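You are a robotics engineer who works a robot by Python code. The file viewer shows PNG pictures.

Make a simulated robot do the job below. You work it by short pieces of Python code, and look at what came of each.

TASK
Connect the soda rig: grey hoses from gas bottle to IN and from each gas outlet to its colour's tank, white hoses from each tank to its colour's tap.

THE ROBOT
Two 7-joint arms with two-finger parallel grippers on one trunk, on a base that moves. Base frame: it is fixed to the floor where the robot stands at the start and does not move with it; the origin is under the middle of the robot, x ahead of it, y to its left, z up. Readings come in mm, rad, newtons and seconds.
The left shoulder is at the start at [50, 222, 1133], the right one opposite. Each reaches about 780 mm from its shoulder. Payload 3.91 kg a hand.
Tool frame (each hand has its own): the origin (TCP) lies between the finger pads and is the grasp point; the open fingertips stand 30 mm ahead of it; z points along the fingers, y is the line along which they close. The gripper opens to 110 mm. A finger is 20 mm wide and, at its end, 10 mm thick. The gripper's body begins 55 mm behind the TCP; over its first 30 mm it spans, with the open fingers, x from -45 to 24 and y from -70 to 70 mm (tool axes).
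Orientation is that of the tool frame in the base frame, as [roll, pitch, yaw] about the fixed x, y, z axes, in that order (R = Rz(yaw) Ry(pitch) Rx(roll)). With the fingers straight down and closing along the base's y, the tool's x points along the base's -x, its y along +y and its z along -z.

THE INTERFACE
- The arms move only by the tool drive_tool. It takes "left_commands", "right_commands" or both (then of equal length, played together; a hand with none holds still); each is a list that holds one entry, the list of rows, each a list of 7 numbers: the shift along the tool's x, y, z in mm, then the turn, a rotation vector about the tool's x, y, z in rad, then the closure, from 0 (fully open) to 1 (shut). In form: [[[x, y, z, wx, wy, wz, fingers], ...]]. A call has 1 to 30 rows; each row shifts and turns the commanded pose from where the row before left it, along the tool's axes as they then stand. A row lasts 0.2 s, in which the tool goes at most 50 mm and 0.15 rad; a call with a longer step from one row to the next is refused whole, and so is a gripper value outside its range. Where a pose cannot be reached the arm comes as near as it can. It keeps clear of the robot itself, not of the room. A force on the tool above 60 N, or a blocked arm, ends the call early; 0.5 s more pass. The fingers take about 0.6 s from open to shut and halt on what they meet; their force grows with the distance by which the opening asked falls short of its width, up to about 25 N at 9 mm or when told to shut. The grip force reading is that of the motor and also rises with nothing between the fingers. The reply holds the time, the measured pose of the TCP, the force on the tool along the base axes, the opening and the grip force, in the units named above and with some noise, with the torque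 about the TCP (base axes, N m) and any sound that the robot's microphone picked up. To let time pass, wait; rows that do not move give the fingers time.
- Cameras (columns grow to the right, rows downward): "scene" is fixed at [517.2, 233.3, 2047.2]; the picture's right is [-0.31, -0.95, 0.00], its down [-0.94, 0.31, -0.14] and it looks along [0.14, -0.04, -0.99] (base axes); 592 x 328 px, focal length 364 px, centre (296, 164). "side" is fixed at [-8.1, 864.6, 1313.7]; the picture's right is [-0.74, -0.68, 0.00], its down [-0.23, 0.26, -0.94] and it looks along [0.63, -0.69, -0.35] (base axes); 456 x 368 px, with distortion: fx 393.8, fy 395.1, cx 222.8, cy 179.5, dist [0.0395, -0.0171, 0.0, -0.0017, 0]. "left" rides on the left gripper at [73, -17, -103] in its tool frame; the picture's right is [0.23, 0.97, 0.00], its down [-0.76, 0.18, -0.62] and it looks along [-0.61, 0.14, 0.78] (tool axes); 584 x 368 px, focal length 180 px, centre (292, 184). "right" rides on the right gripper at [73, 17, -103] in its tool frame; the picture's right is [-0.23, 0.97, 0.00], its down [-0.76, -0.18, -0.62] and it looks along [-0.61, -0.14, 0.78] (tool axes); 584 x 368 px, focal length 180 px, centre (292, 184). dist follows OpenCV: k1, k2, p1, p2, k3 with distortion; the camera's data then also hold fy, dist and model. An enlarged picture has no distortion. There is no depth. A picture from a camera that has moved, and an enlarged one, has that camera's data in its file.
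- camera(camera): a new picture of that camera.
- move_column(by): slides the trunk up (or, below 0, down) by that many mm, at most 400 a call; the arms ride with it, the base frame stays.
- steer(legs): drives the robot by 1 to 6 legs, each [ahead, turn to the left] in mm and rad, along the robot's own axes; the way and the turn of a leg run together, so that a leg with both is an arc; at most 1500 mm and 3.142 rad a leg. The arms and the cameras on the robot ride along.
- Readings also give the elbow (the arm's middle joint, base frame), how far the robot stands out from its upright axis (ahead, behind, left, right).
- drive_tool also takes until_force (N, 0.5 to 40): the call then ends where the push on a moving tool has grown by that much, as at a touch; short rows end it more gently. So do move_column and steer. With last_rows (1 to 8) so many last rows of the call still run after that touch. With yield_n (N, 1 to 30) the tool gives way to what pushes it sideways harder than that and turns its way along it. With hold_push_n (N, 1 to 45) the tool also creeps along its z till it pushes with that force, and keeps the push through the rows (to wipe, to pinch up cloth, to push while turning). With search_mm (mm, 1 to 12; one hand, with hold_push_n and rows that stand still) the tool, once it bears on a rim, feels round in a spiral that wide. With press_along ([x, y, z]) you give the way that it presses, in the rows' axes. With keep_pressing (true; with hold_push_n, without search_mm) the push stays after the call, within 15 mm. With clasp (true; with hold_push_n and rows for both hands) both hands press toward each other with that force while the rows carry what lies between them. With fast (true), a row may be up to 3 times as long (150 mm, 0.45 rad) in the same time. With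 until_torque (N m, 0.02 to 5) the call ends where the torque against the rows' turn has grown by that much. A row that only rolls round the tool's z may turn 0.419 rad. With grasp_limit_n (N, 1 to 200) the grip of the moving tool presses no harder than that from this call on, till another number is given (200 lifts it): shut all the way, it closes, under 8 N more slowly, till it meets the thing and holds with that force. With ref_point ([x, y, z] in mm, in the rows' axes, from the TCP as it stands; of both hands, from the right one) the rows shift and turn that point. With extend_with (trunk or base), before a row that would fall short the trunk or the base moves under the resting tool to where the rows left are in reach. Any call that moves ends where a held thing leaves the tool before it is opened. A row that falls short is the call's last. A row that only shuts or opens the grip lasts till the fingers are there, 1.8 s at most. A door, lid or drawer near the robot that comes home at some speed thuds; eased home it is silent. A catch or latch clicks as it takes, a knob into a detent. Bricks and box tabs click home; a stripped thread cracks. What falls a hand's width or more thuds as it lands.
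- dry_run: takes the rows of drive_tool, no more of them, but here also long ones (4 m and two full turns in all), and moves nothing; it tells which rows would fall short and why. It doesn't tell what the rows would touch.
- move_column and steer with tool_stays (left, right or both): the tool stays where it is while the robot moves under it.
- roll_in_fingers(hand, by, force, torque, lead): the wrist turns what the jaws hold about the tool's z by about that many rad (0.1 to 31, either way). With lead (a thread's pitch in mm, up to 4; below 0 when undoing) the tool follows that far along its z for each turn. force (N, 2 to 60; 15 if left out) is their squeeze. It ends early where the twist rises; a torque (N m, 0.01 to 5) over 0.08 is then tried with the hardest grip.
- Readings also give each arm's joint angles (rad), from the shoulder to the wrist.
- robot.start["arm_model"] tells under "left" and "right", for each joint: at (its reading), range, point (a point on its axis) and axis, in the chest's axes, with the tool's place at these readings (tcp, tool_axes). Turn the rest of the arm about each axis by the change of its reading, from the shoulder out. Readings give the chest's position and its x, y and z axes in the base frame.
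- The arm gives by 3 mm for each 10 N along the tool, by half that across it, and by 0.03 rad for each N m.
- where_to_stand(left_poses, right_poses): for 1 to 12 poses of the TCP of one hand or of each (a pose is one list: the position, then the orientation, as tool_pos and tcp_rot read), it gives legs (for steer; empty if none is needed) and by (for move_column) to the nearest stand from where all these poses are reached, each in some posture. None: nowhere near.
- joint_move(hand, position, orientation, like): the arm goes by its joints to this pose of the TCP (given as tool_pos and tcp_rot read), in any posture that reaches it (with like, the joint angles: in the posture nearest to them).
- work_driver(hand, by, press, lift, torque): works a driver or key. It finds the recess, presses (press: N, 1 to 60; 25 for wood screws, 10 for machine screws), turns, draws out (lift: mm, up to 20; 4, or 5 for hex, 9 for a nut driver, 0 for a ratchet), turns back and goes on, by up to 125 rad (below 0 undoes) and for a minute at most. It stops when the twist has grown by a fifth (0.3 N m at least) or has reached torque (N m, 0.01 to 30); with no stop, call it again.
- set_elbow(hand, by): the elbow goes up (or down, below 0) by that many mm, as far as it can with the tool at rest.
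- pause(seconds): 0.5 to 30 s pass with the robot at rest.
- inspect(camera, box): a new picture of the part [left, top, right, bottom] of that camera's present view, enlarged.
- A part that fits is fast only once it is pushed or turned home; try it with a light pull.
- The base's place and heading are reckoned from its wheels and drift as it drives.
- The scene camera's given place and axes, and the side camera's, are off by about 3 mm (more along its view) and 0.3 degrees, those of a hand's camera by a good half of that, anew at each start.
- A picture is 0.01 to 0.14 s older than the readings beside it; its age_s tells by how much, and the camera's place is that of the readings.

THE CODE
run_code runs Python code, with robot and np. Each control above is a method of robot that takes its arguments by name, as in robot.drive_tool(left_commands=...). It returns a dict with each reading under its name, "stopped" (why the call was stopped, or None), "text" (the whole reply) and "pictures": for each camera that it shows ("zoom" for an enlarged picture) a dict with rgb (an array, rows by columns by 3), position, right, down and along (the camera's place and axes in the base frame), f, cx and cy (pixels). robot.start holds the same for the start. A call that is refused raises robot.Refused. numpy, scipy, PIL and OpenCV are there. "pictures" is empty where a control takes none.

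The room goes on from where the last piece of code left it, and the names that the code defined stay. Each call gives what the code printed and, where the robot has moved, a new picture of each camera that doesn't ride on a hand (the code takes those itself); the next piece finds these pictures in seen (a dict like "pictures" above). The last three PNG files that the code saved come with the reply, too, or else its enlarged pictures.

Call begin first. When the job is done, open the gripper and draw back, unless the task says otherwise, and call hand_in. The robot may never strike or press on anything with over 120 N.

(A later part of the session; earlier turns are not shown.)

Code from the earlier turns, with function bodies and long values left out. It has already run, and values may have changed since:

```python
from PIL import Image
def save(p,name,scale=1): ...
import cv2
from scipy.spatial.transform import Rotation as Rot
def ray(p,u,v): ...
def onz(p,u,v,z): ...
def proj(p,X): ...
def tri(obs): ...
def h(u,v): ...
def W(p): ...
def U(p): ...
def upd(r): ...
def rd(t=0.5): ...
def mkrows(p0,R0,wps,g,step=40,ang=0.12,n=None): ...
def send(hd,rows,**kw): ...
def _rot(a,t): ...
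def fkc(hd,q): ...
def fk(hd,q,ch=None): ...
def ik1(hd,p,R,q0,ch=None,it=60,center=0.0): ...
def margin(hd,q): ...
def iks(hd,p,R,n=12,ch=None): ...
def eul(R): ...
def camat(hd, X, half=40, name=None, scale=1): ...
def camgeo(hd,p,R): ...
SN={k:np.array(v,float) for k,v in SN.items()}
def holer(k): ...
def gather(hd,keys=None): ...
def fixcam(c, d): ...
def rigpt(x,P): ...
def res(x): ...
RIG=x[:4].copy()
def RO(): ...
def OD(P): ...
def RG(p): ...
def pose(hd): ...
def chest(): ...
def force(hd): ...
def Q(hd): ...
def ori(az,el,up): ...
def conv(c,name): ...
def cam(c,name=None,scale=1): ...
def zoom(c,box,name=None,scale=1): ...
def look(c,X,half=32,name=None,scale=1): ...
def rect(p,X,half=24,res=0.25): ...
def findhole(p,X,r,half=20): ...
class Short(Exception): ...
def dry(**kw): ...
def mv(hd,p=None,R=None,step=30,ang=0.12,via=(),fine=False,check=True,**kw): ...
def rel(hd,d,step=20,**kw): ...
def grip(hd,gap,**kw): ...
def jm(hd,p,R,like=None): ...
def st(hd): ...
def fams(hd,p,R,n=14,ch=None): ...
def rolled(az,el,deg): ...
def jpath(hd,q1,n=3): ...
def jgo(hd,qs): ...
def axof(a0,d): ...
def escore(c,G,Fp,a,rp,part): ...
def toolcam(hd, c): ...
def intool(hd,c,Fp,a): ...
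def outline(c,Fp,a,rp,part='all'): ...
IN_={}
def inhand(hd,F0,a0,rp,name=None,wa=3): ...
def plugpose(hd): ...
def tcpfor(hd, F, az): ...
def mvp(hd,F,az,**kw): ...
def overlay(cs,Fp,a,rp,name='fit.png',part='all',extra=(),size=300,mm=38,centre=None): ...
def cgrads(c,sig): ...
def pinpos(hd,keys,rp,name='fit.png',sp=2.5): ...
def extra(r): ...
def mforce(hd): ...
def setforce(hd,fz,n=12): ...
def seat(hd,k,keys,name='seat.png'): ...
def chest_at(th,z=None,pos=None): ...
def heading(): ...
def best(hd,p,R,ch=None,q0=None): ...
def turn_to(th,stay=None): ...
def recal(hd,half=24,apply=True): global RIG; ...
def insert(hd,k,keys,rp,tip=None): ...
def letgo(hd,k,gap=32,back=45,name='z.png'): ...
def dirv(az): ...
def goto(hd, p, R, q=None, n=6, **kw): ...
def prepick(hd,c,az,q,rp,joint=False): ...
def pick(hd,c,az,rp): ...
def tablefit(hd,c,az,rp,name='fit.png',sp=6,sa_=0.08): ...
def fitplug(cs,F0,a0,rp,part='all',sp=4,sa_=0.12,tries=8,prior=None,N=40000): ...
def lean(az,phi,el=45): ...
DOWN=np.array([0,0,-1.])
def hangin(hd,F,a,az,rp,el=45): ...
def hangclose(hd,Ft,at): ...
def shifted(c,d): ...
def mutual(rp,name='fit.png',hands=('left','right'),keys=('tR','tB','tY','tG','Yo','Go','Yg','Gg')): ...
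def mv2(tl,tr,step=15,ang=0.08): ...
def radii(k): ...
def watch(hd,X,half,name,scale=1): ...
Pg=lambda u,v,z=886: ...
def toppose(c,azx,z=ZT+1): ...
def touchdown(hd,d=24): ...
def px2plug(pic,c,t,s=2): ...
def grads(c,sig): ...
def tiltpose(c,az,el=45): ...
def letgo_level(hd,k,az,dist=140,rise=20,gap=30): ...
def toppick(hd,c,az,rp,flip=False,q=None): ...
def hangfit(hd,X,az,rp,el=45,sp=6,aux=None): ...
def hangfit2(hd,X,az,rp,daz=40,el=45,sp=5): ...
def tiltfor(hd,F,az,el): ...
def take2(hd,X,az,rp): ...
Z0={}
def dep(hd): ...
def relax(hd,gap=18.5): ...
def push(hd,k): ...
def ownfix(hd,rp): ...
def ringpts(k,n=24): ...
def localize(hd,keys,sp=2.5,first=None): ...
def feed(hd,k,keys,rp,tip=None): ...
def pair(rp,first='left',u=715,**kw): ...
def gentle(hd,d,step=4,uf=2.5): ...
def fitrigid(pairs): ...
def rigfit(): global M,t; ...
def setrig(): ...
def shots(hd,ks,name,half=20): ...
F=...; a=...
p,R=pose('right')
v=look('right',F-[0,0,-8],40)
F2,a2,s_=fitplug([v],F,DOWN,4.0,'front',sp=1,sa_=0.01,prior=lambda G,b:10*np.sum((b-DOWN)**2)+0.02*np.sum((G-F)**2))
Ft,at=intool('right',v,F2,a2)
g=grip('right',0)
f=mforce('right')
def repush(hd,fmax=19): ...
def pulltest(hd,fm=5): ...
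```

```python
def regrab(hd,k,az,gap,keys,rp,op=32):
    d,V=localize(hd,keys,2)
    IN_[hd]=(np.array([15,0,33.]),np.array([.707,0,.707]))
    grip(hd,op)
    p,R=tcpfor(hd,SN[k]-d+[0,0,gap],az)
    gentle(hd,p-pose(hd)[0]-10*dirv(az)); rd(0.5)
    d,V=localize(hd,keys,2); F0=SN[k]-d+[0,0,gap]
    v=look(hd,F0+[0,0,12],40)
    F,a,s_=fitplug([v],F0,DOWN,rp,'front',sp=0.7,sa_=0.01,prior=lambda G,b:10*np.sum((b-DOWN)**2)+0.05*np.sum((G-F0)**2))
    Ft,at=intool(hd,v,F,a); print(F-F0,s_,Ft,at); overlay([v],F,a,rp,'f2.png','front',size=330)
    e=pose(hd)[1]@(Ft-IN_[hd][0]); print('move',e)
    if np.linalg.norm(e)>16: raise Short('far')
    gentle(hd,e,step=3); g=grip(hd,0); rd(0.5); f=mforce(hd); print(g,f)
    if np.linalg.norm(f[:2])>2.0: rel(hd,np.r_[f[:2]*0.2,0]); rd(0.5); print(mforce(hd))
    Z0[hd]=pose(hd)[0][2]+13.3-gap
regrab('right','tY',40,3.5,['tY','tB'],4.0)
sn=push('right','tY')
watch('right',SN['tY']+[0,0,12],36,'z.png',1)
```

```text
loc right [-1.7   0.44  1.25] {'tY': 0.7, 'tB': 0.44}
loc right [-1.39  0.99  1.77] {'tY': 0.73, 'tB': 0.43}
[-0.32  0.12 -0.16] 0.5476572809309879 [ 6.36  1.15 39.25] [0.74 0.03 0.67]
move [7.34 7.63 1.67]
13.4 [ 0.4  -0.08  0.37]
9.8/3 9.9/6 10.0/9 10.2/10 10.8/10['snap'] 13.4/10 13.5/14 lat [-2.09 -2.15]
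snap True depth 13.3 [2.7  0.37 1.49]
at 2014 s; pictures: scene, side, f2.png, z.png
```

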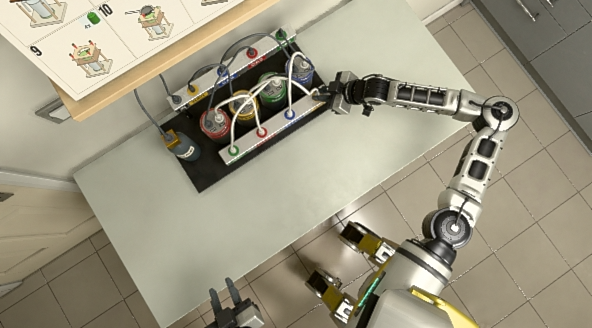

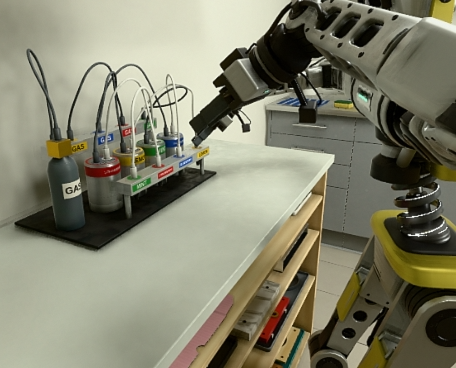

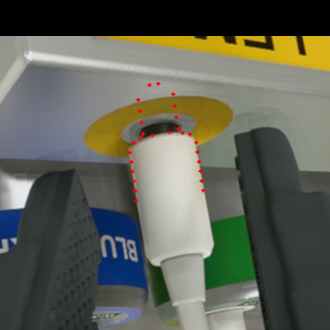

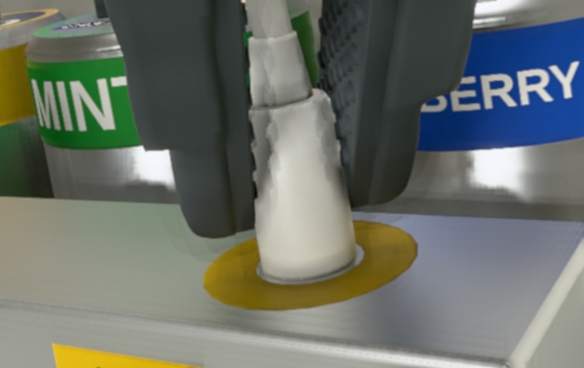

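```python
grip('right',30); rd(0.5); gentle('right',-55*dirv(40)+[0,0,6]); rd(0.5)
seat('right','tY',['tY','tB'],'s1.png')
gentle('right',-30*dirv(40)+[0,0,10]); grip('right',110); st('right')
```

```text
loc right [-0.35  1.73  2.09] {'tY': 0.39, 'tB': 0.43}
tY seat gap -0.8 0.6 0.2
right [ 751.86 -232.86 1033.67] az 39.7 el 45.2 xz -0.70 q [ 1.47  1.78 -1.58  2.1   1.57 -0.69 -0.05] gap 109.4 F [-1.06  0.3  -0.4 ]
at 2024 s; pictures: scene, side, s1.png
```

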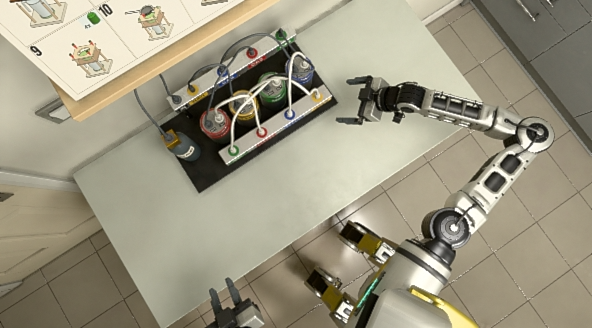

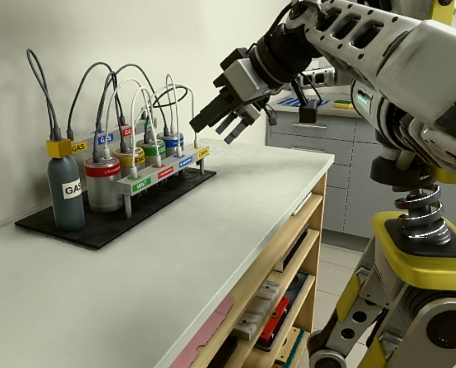

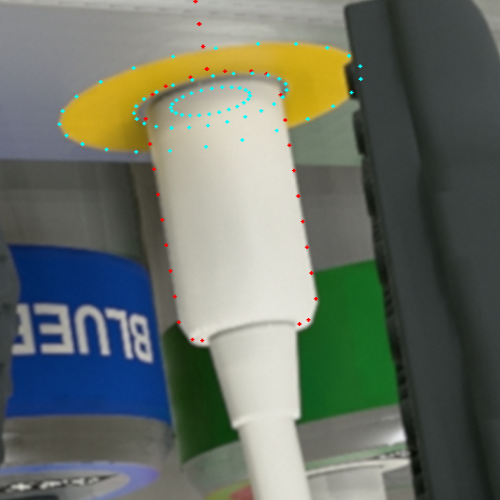

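```python
mv('right',[700,-250,1080],ori(25,45,False),step=15)
turn_to(0,'right'); st('right')
mv('right',[745,-120,1035],ori(5,45,False),via=[([700,-130,1060],ori(10,45,False))],step=12); rd(1); st('right')
d,V=localize('right',['tB','TG','TB','TY','tY'],5)
RIG[:2]-=(Rot.from_euler('z',RIG[3]).as_matrix()@d)[:2]
def shots(hd,ks,name,mm=26,n=3,sz=300):
    ims=[]
    for k in ks:
        X=SN[k]+[0,0,10]; c_=look(hd,X,30); im=np.asarray(c_['rgb']).astype(np.uint8)
        u_,v_=proj(c_,X); s=mm*c_['f']/((X-c_['position'])@c_['along'])
        A=np.array([[2*s/sz,0,u_-s],[0,2*s/sz,v_-s]])
        im=cv2.warpAffine(im,A,(sz,sz),flags=cv2.INTER_CUBIC|cv2.WARP_INVERSE_MAP)
        if hd in('left','right'): im=np.ascontiguousarray(im[::-1,::-1])
        cv2.putText(im,k,(5,22),cv2.FONT_HERSHEY_SIMPLEX,0.7,(255,0,255),2); ims.append(im)
    while len(ims)%n: ims.append(np.zeros((sz,sz,3),np.uint8))
    Image.fromarray(np.vstack([np.hstack(ims[i:i+n]) for i in range(0,len(ims),n)])).save(name)
shots('right',['tY','tB','tR','Bo','Bg','Go','Gg','Yo','Yg'],'a.png')
```

```text
turn None 0.4 [ 228.72    4.01 1193.77]
right [ 701.81 -247.71 1080.87] az 25.6 el 45.2 xz -0.70 q [ 1.54  1.34 -1.45  2.15  1.29 -0.93  0.47] gap 109.4 F [-0.18  0.47  0.8 ]
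right [ 744.37 -119.48 1035.47] az 5.0 el 45.0 xz -0.71 q [ 1.47  0.74 -1.52  2.03  0.75 -1.32  1.29] gap 109.4 F [ 0.26 -0.18 -0.3 ]
loc right [ 0.23 -0.03  0.35] {'tB': 0.43, 'TG': 0.2, 'TB': 0.29, 'TY': 0.12, 'tY': 0.4}
at 2033 s; pictures: scene, side, a.png
```

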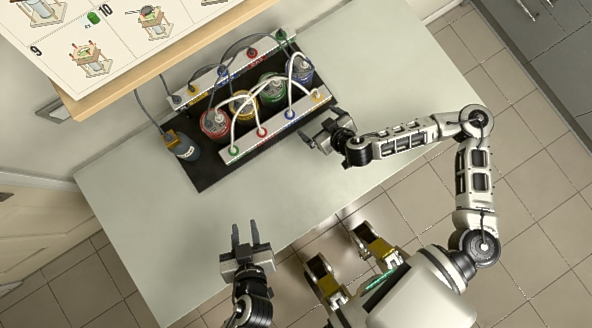

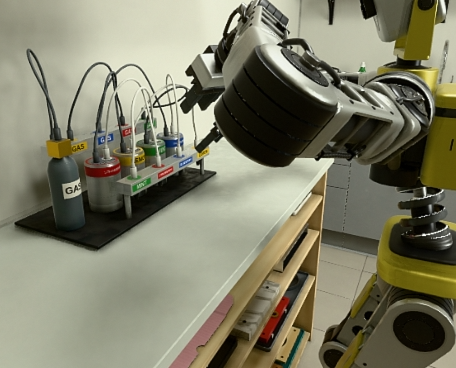

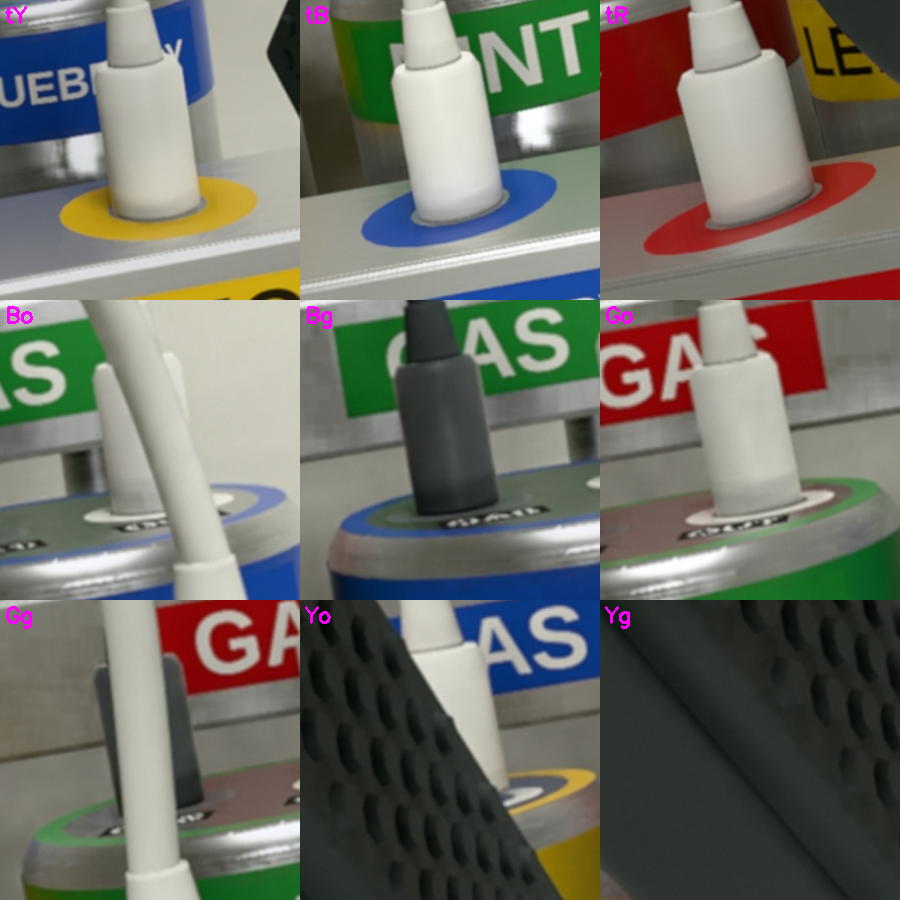

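```python
mv('right',[745,-25,1035],ori(8,45,False),step=12); rd(1); st('right')
shots('right',['Gg','Yo','Yg','Ro','Rg','Go'],'a.png')
mv('right',[745,-30,1075],ori(8,45,False),step=12); rd(1)
shots('right',['gG','gR','gB','gY','IN','Yo'],'b.png')
```

```text
right [ 745.85  -26.43 1035.47] az 8.0 el 45.0 xz -0.71 q [ 1.45  0.45 -1.53  1.89  0.7  -1.4   1.37] gap 109.4 F [-0.1   0.03  0.4 ]
at 2039 s; pictures: scene, side, a.png, b.png
```

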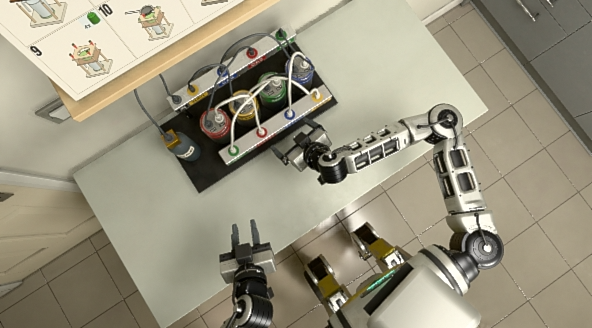

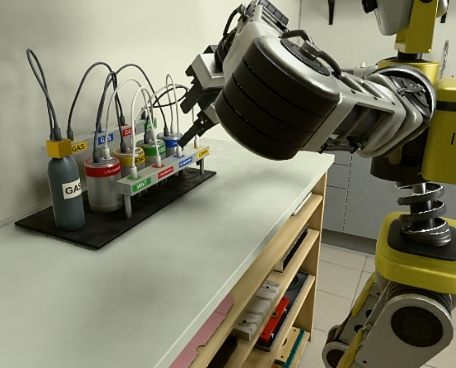

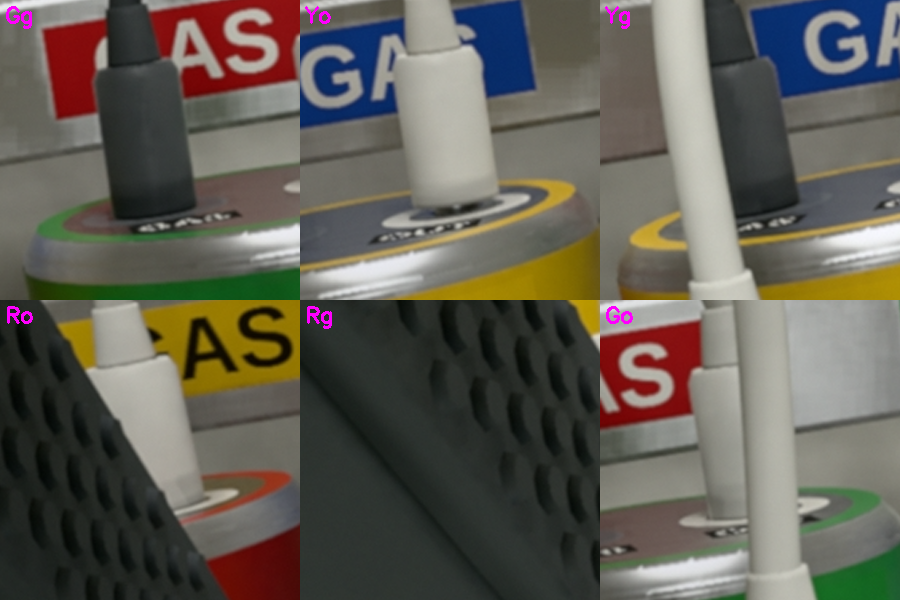

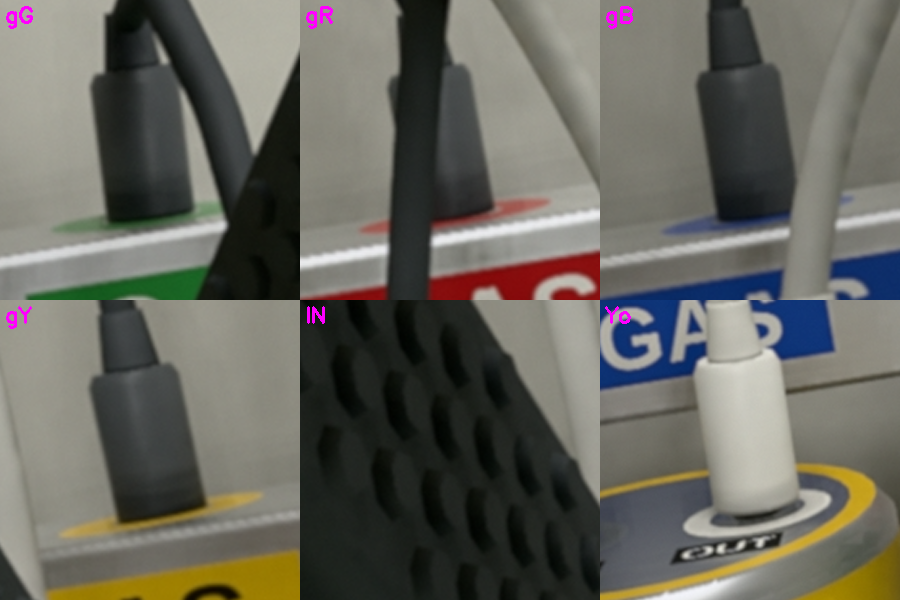

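```python
mv('right',[670,-230,1100],ori(20,45,False),via=[([690,-60,1085],ori(8,45,False))],step=15)
grip('left',110)
mv('left',[745,165,1035],ori(-3,45,False),via=[([680,170,1090],ori(-5,45,False))],step=15); rd(1); st('left')
shots('left',['tG','tR','Ro','Rg','Yg','Yo'],'a.png')
mv('left',[760,225,1110],ori(0,45,False),step=12); rd(1)
shots('left',['bottle','IN','gY'],'b.png')
```

```text
left [ 746.37  165.49 1034.77] az -3.2 el 45.1 xz -0.71 q [ 1.83  0.78 -1.98  2.04  0.81 -1.08  1.48] gap 110.0 F [ 0.19 -0.06 -0.4 ]
at 2051 s; pictures: scene, side, a.png, b.png
```

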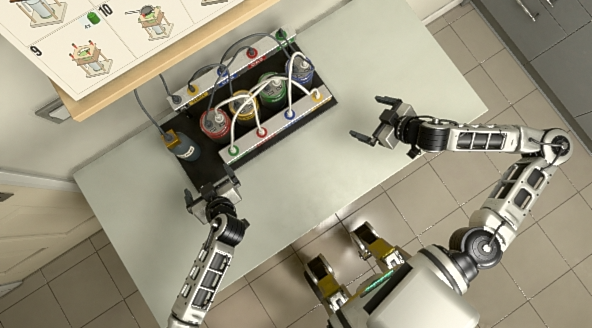

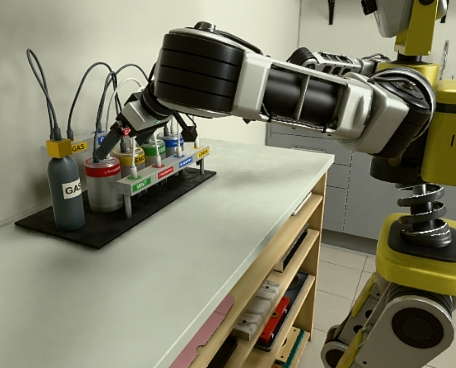

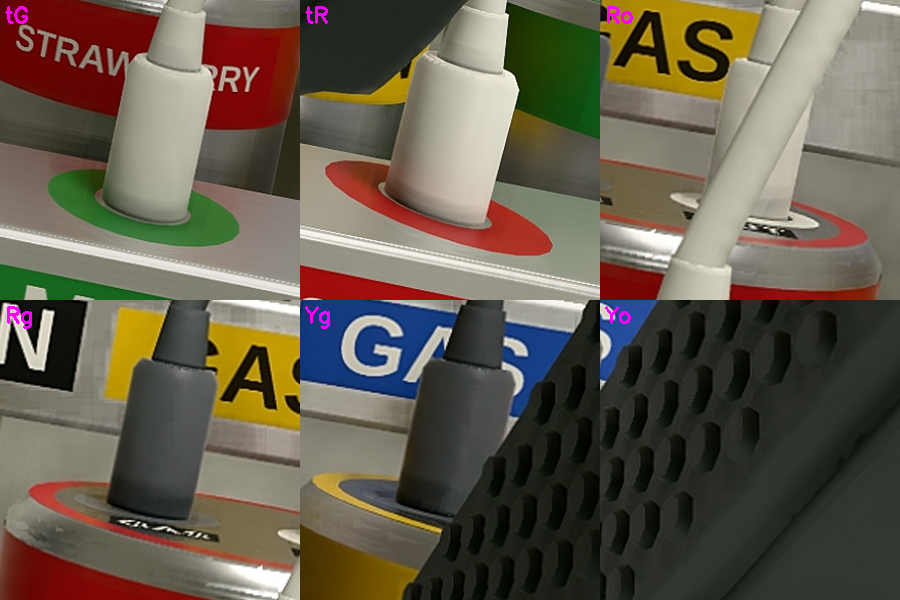

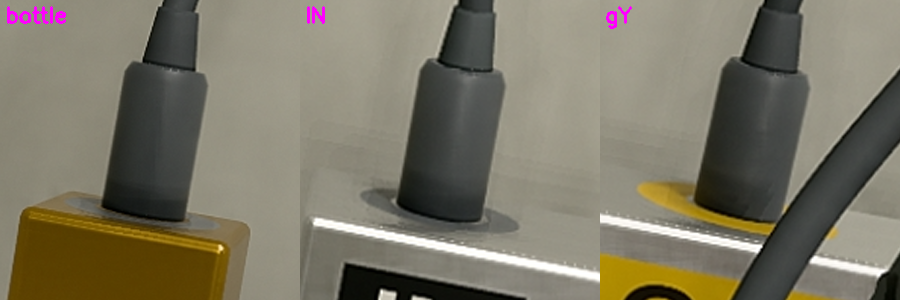

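```python
AZ=-7
IN_['left']=(np.array([14.7,0,32.5]),np.array([.866,0,.5]))
pF,RF=tcpfor('left',SN['Yo']+[0,0,2],AZ); print(pF,best('left',pF,RF))
grip('left',28)
mv('left',pF-150*dirv(AZ)+[0,0,8],RF,via=[([720,160,1100],ori(-5,40,False))],step=12); rd(1); st('left')
d,V=localize('left',['tR','TY','TG','TR','Yo','tB'],3)
watch('left',SN['Yo']+[0,0,20],70,'z.png',1.3)
v1=look('scene',[870,20,1100],50,'s.png',1)
```

```text
[ 903.05   14.08 1047.98] [ 1.2   0.14 -1.14  1.21  0.28 -1.06  0.95]
left [ 754.91   32.98 1055.77] az -7.0 el 30.1 xz -0.87 q [ 1.74  0.39 -1.93  1.94  0.51 -1.26  1.77] gap 28.6 F [-0.01  0.32  0.4 ]
loc left [-2.47  0.4   0.3 ] {'tR': 0.5, 'TY': 0.54, 'TG': 0.34, 'TR': 0.3, 'Yo': 0.62, 'tB': 0.48}
at 2057 s; pictures: scene, side, z.png, s.png
```

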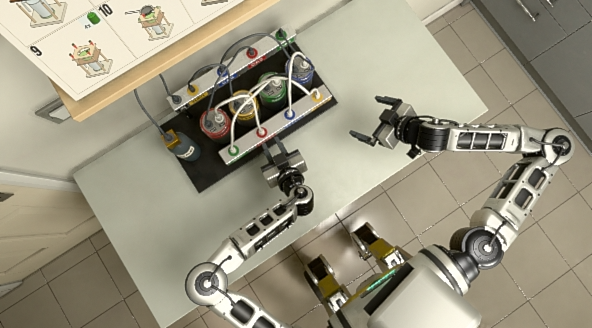

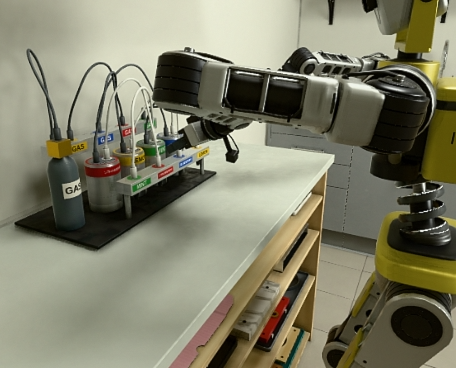

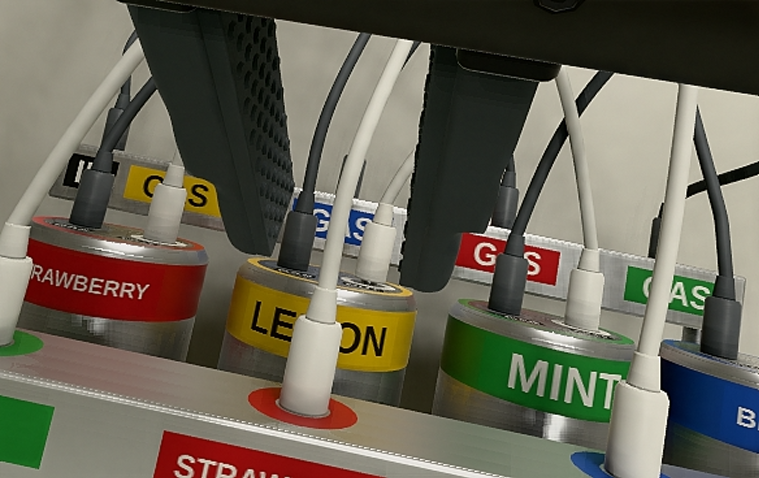

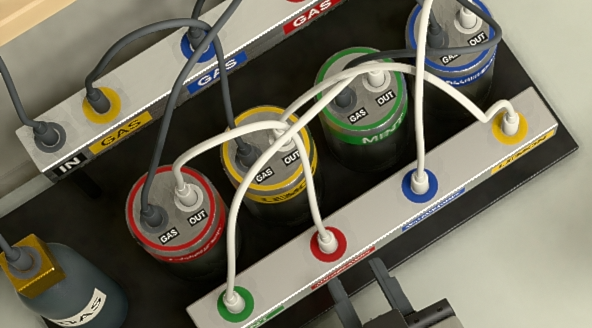

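```python
D=d.copy()
def toward(s,dz=0): return pF-D*[1,1,1]-s*dirv(AZ)+[0,0,dz]
n_=np.array([-dirv(AZ)[1],dirv(AZ)[0],0])
gentle('left',toward(85,6)+3*n_-pose('left')[0]); st('left')
watch('left',SN['Yo']+[0,0,20],70,'z0.png',1)
gentle('left',toward(45,4)+2*n_-pose('left')[0]); rd(0.5); print(mforce('left'))
watch('left',SN['Yo']+[0,0,20],70,'z.png',1)
v1=look('scene',[870,20,1100],50,'s.png',1)
```

```text
left [ 822.53   24.99 1053.47] az -7.0 el 30.1 xz -0.87 q [ 1.7   0.32 -1.91  1.66  0.55 -1.07  1.65] gap 28.6 F [-0.63 -0.03 -0.6 ]
[0.37 0.04 0.2 ]
at 2066 s; pictures: scene, side, z0.png, z.png, s.png
```

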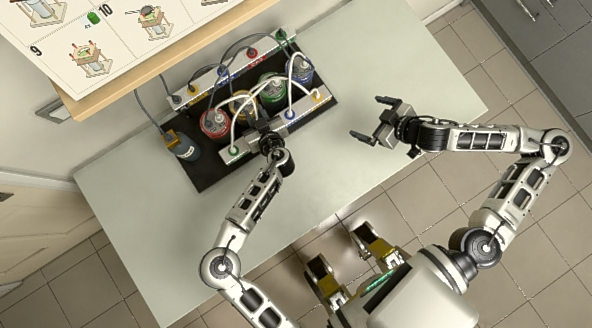

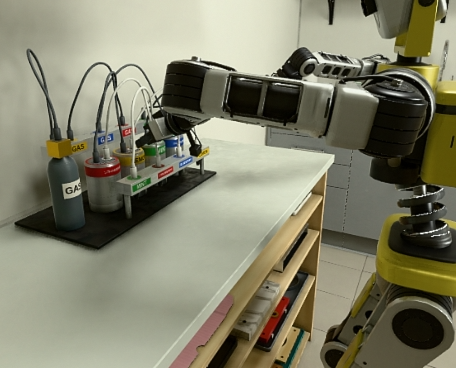

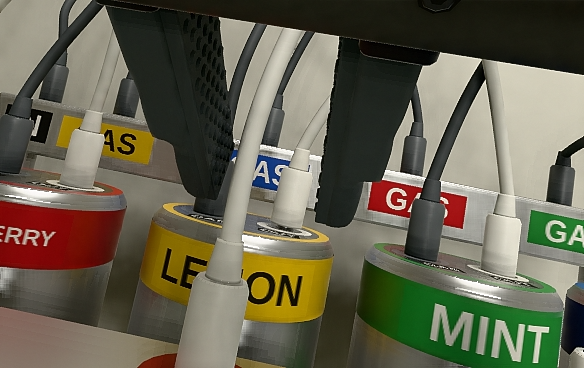

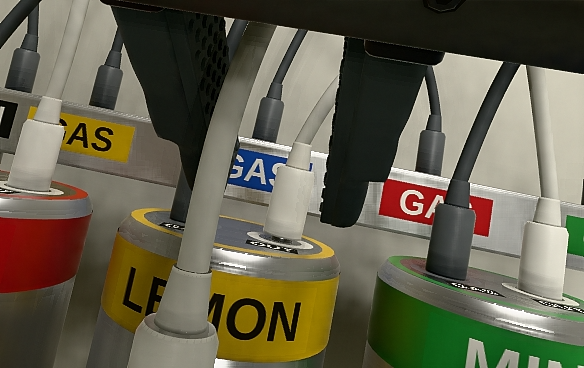

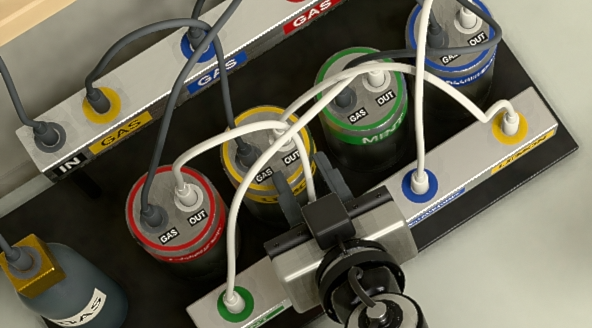

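```python
gentle('left',toward(16,1)+0.5*n_-pose('left')[0],step=3); rd(0.5); print(mforce('left'))
d,V=localize('left',['Yo','TY','TG','TR'],2); F0=SN['Yo']-d+[0,0,2]
v=look('left',F0+[0,0,12],40)
F,a,s_=fitplug([v],F0,DOWN,4.0,'front',sp=0.7,sa_=0.01,prior=lambda G,b:10*np.sum((b-DOWN)**2)+0.05*np.sum((G-F0)**2))
Ft,at=intool('left',v,F,a); print(F-F0,s_,Ft,at); overlay([v],F,a,4.0,'f2.png',size=400)
e=pose('left')[1]@(Ft-IN_['left'][0]); print('move',e, toward(0)-pose('left')[0])
watch('left',SN['Yo']+[0,0,20],80,'z.png',1)
v1=look('scene',[870,20,1100],50,'s.png',1)
```

```text
[ 0.08 -0.14 -0.25]
loc left [-2.97 -0.17  0.21] {'Yo': 0.65, 'TY': 0.45, 'TG': 0.32, 'TR': 0.41}
[-0.24 -0.27 -0.35] 0.5139321364298363 [ 8.44 -0.22 47.34] [0.86 0.03 0.5 ]
move [15.83 -2.17 -2.01] [17.5  -2.37 -0.49]
at 2069 s; pictures: scene, side, f2.png, z.png, s.png
```

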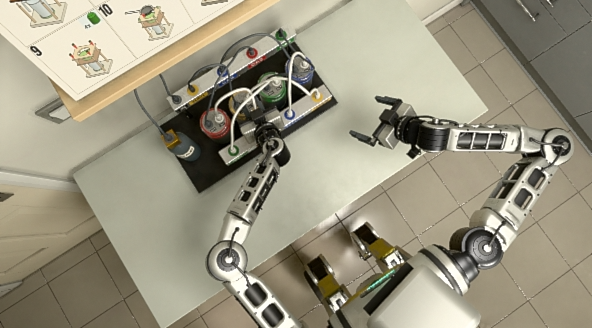

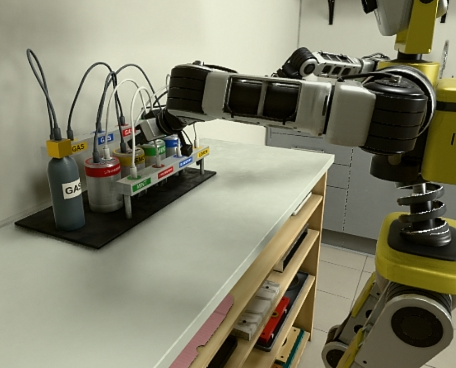

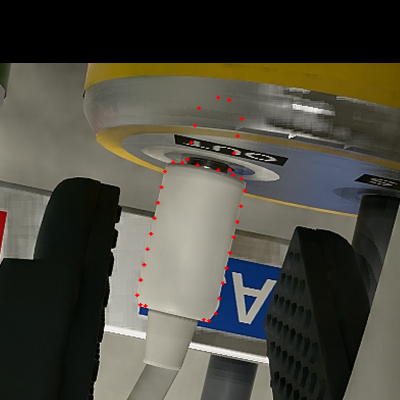

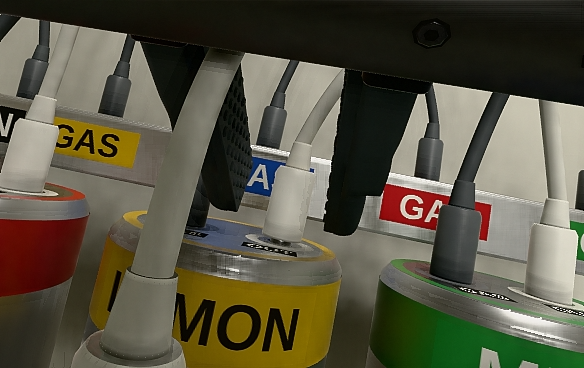

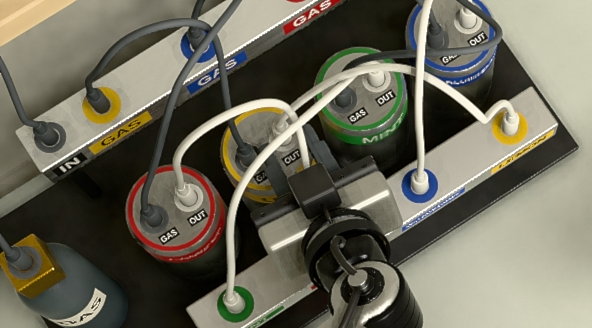

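```python
gentle('left',e+[0.5,0,0.8],step=3); rd(0.5); print(mforce('left'))
g=grip('left',0); rd(0.5); f=mforce('left'); print(g,f)
if not 11<g<16: raise Short('bad grip')
if np.linalg.norm(f[:2])>2.0: rel('left',np.r_[f[:2]*0.2,0]); rd(0.5); print(mforce('left'))
Z0['left']=pose('left')[0][2]+13.3-2.2
watch('left',SN['Yo']+[0,0,12],36,'z0.png',1)
repush('left',19)
watch('left',SN['Yo']+[0,0,12],36,'z.png',1)
```

```text
[-0.77 -0.24  0.56]
13.7 [-0.64 -0.26 -0.03]
11.1/5 11.2/6 12.0/8 12.4/11 14.3/11 14.1/13 14.2/17 14.3/20 lat [-3.88  1.28]
depth 13.9 [-0.73 -1.77  0.25]
at 2086 s; pictures: scene, side, z0.png, z.png
```

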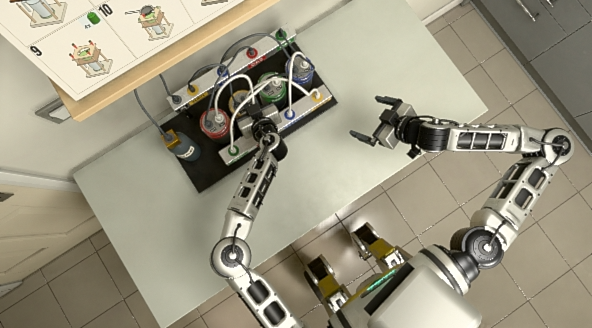

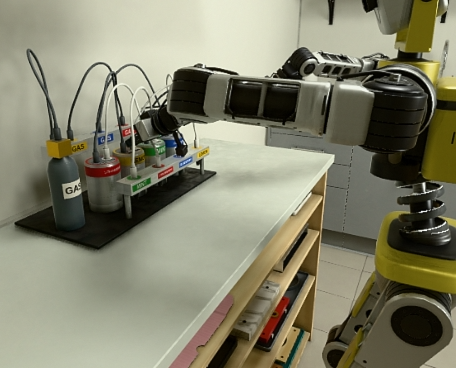

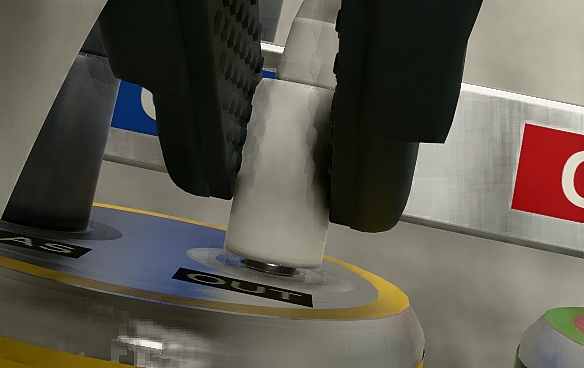

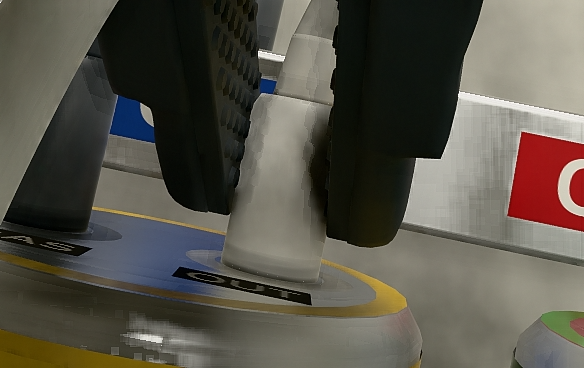

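```python
log=[]
for i in range(16):
    r=rel('left',[0,0,1.4],step=2); r2=rd(0.5); f=mforce('left')
    hs=[x.get('heard') for x in(r,r2) if x.get('heard')]
    log.append('%.1f/%.1f%s'%(dep('left'),f[2],hs or ''))
    if dep('left')<8.6 or f[2]<-12: break
print(' '.join(log))
watch('left',SN['Yo']+[0,0,12],36,'z0.png',1)
sn=push('left','Yo')
watch('left',SN['Yo']+[0,0,12],36,'z.png',1)
```

```text
13.9/-0.0 12.9/-3.9 12.8/-5.5 12.0/-8.6 10.1/-8.8 2.2/-0.2['pop']
4.1/3 5.9/5 7.3/5 7.7/6 8.2/7 9.6/9 10.0/11 10.9/12 13.9/11['snap'] 15.3/12 15.4/14 lat [-2.55  0.79]
snap True depth 14.9 [-0.99 -1.03 -0.05]
at 2109 s; pictures: scene, side, z0.png, z.png
```

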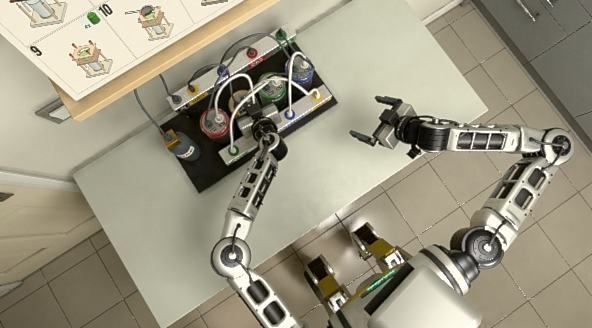

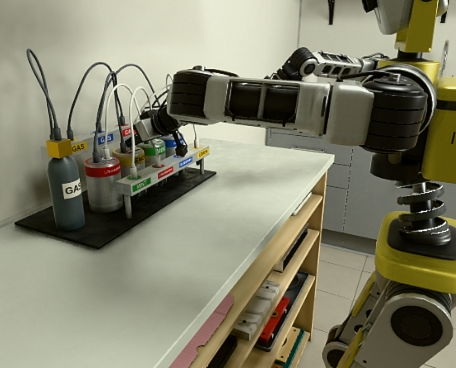

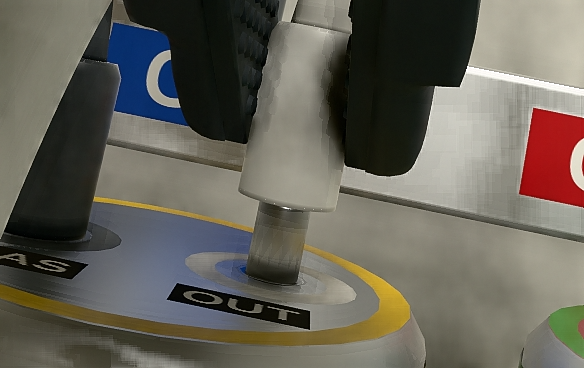

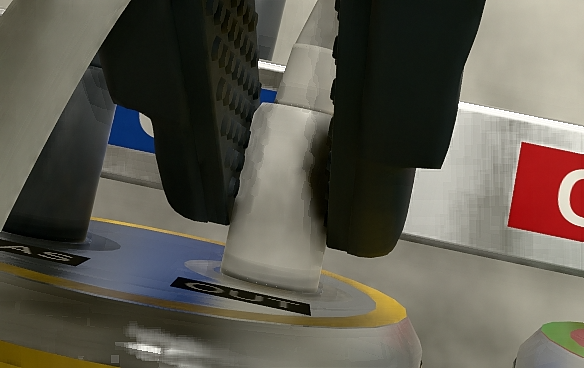

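```python
grip('left',27); rd(0.5)
gentle('left',-30*dirv(AZ)+[0,0,3],step=3); rd(0.5)
watch('left',SN['Yo']+[0,0,20],70,'z0.png',1)
gentle('left',-40*dirv(AZ)+[0,0,3]+2*n_,step=3); rd(0.5)
v1=look('scene',[870,20,1100],50,'s0.png',1)
gentle('left',-85*dirv(AZ)+[0,0,3],step=4); rd(1); st('left')
v1=look('scene',[870,20,1100],50,'s.png',1)
```

```text
left [ 753.22   34.71 1056.17] az -7.2 el 29.9 xz -0.87 q [ 1.73  0.4  -1.91  1.95  0.5  -1.26  1.76] gap 26.4 F [-0.26  0.18  0.8 ]
at 2129 s; pictures: scene, side, z0.png, s0.png, s.png
```

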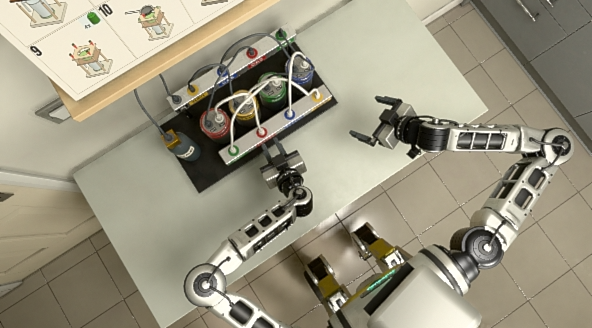

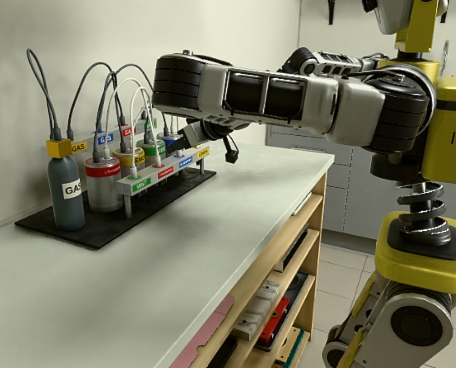

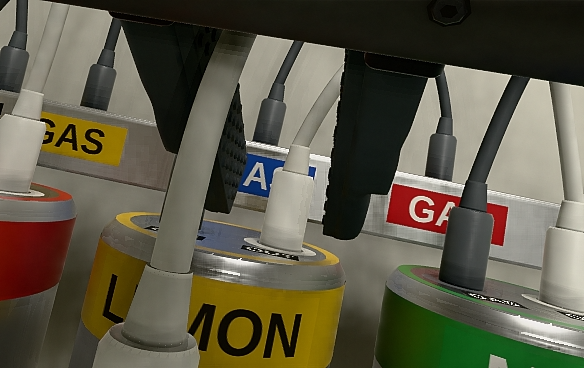

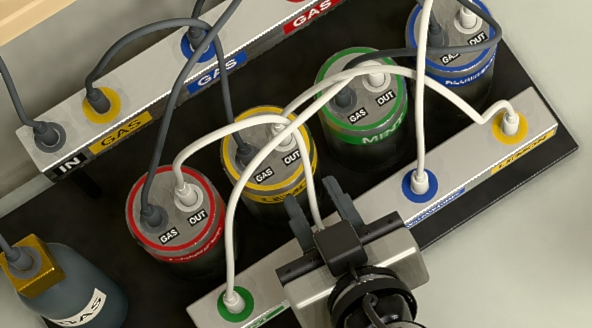

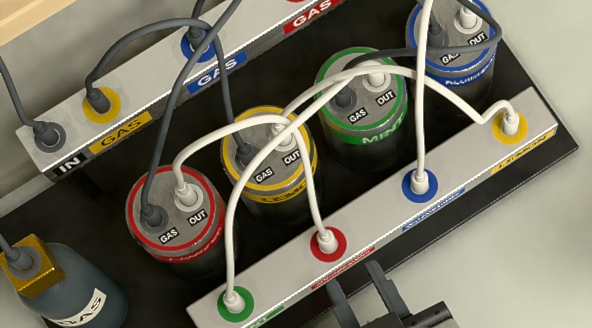

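```python
grip('left',110); mv('left',[745,0,1040],ori(-3,40,False),step=10); rd(30); rd(30)
shots('left',['Yo','tR','tB','Gg','Yg','Go'],'a.png')
mv('left',[600,300,1200],ori(-10,45,False),via=[([680,30,1070],ori(-5,42,False))],step=20)
mv('right',[745,-190,1040],ori(8,42,False),step=12); rd(1)
shots('right',['tY','Bo','Bg','gG','Go','tB'],'b.png')
v2=look('side',[940,-100,1110],55,'s2.png',1.5)
```

```text
at 2198 s; pictures: scene, side, a.png, b.png, s2.png
```

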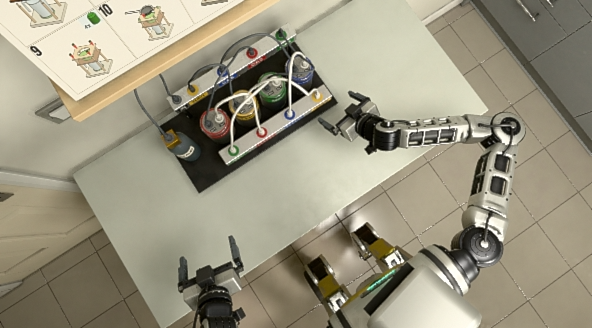

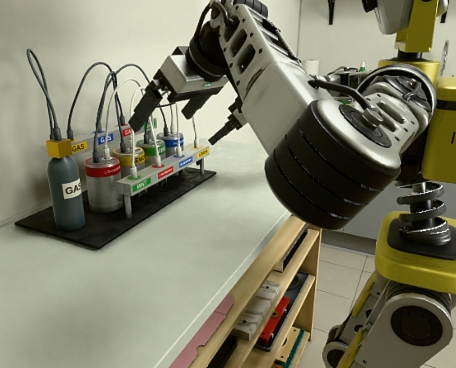

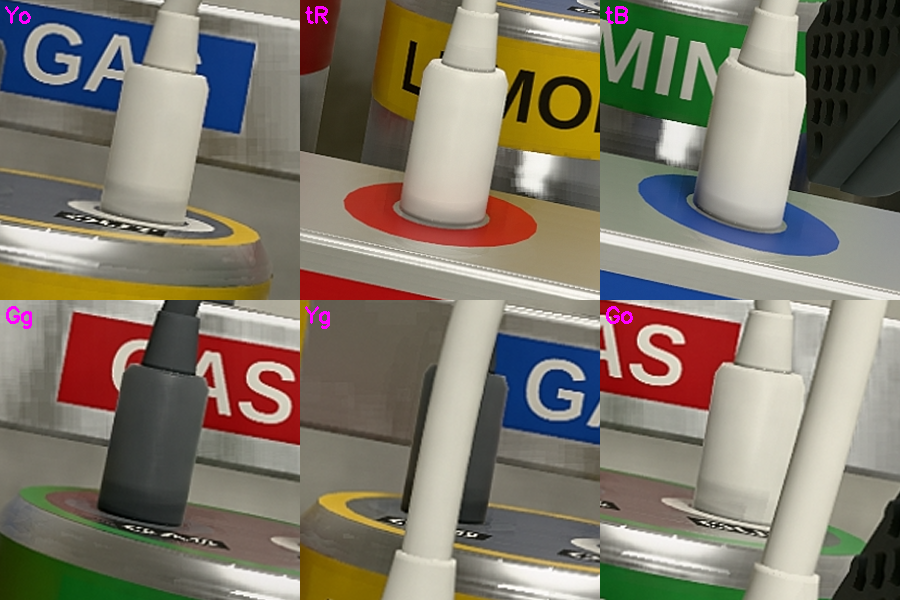

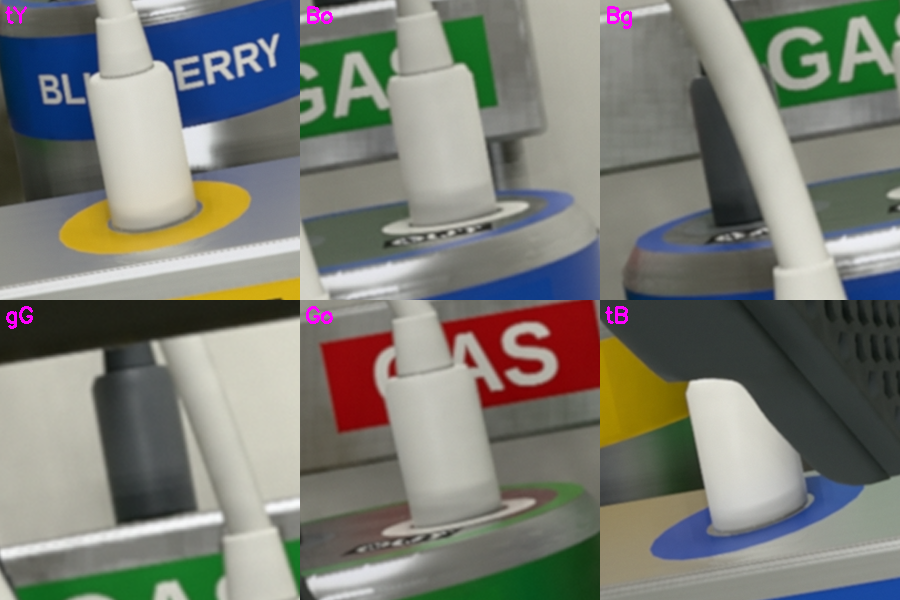

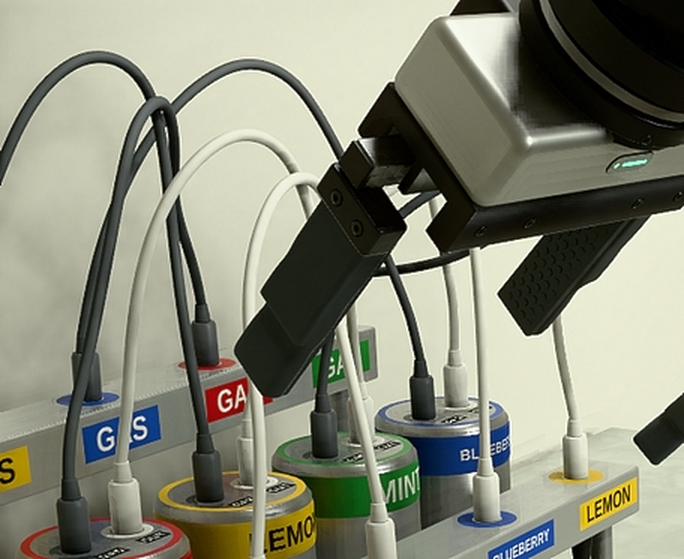

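```python
mv('left',[500,330,1330],ori(0,40,False),step=20)
mv('right',[700,-300,1140],ori(25,30,False),step=15); rd(1)
v2=look('side',[930,-20,1090],70,'s2.png',2)
v1=look('scene',[930,0,1080],62,'s.png',1.6)
watch('right',[930,-130,1100],70,'z.png',1.4)
rigfit()
```

```text
rig: turn 0.04 centre shift [-0.01  0.09] [0.92 0.87 0.84 0.82 0.75 0.87 0.92]
at 2204 s; pictures: scene, side, s2.png, s.png, z.png
```

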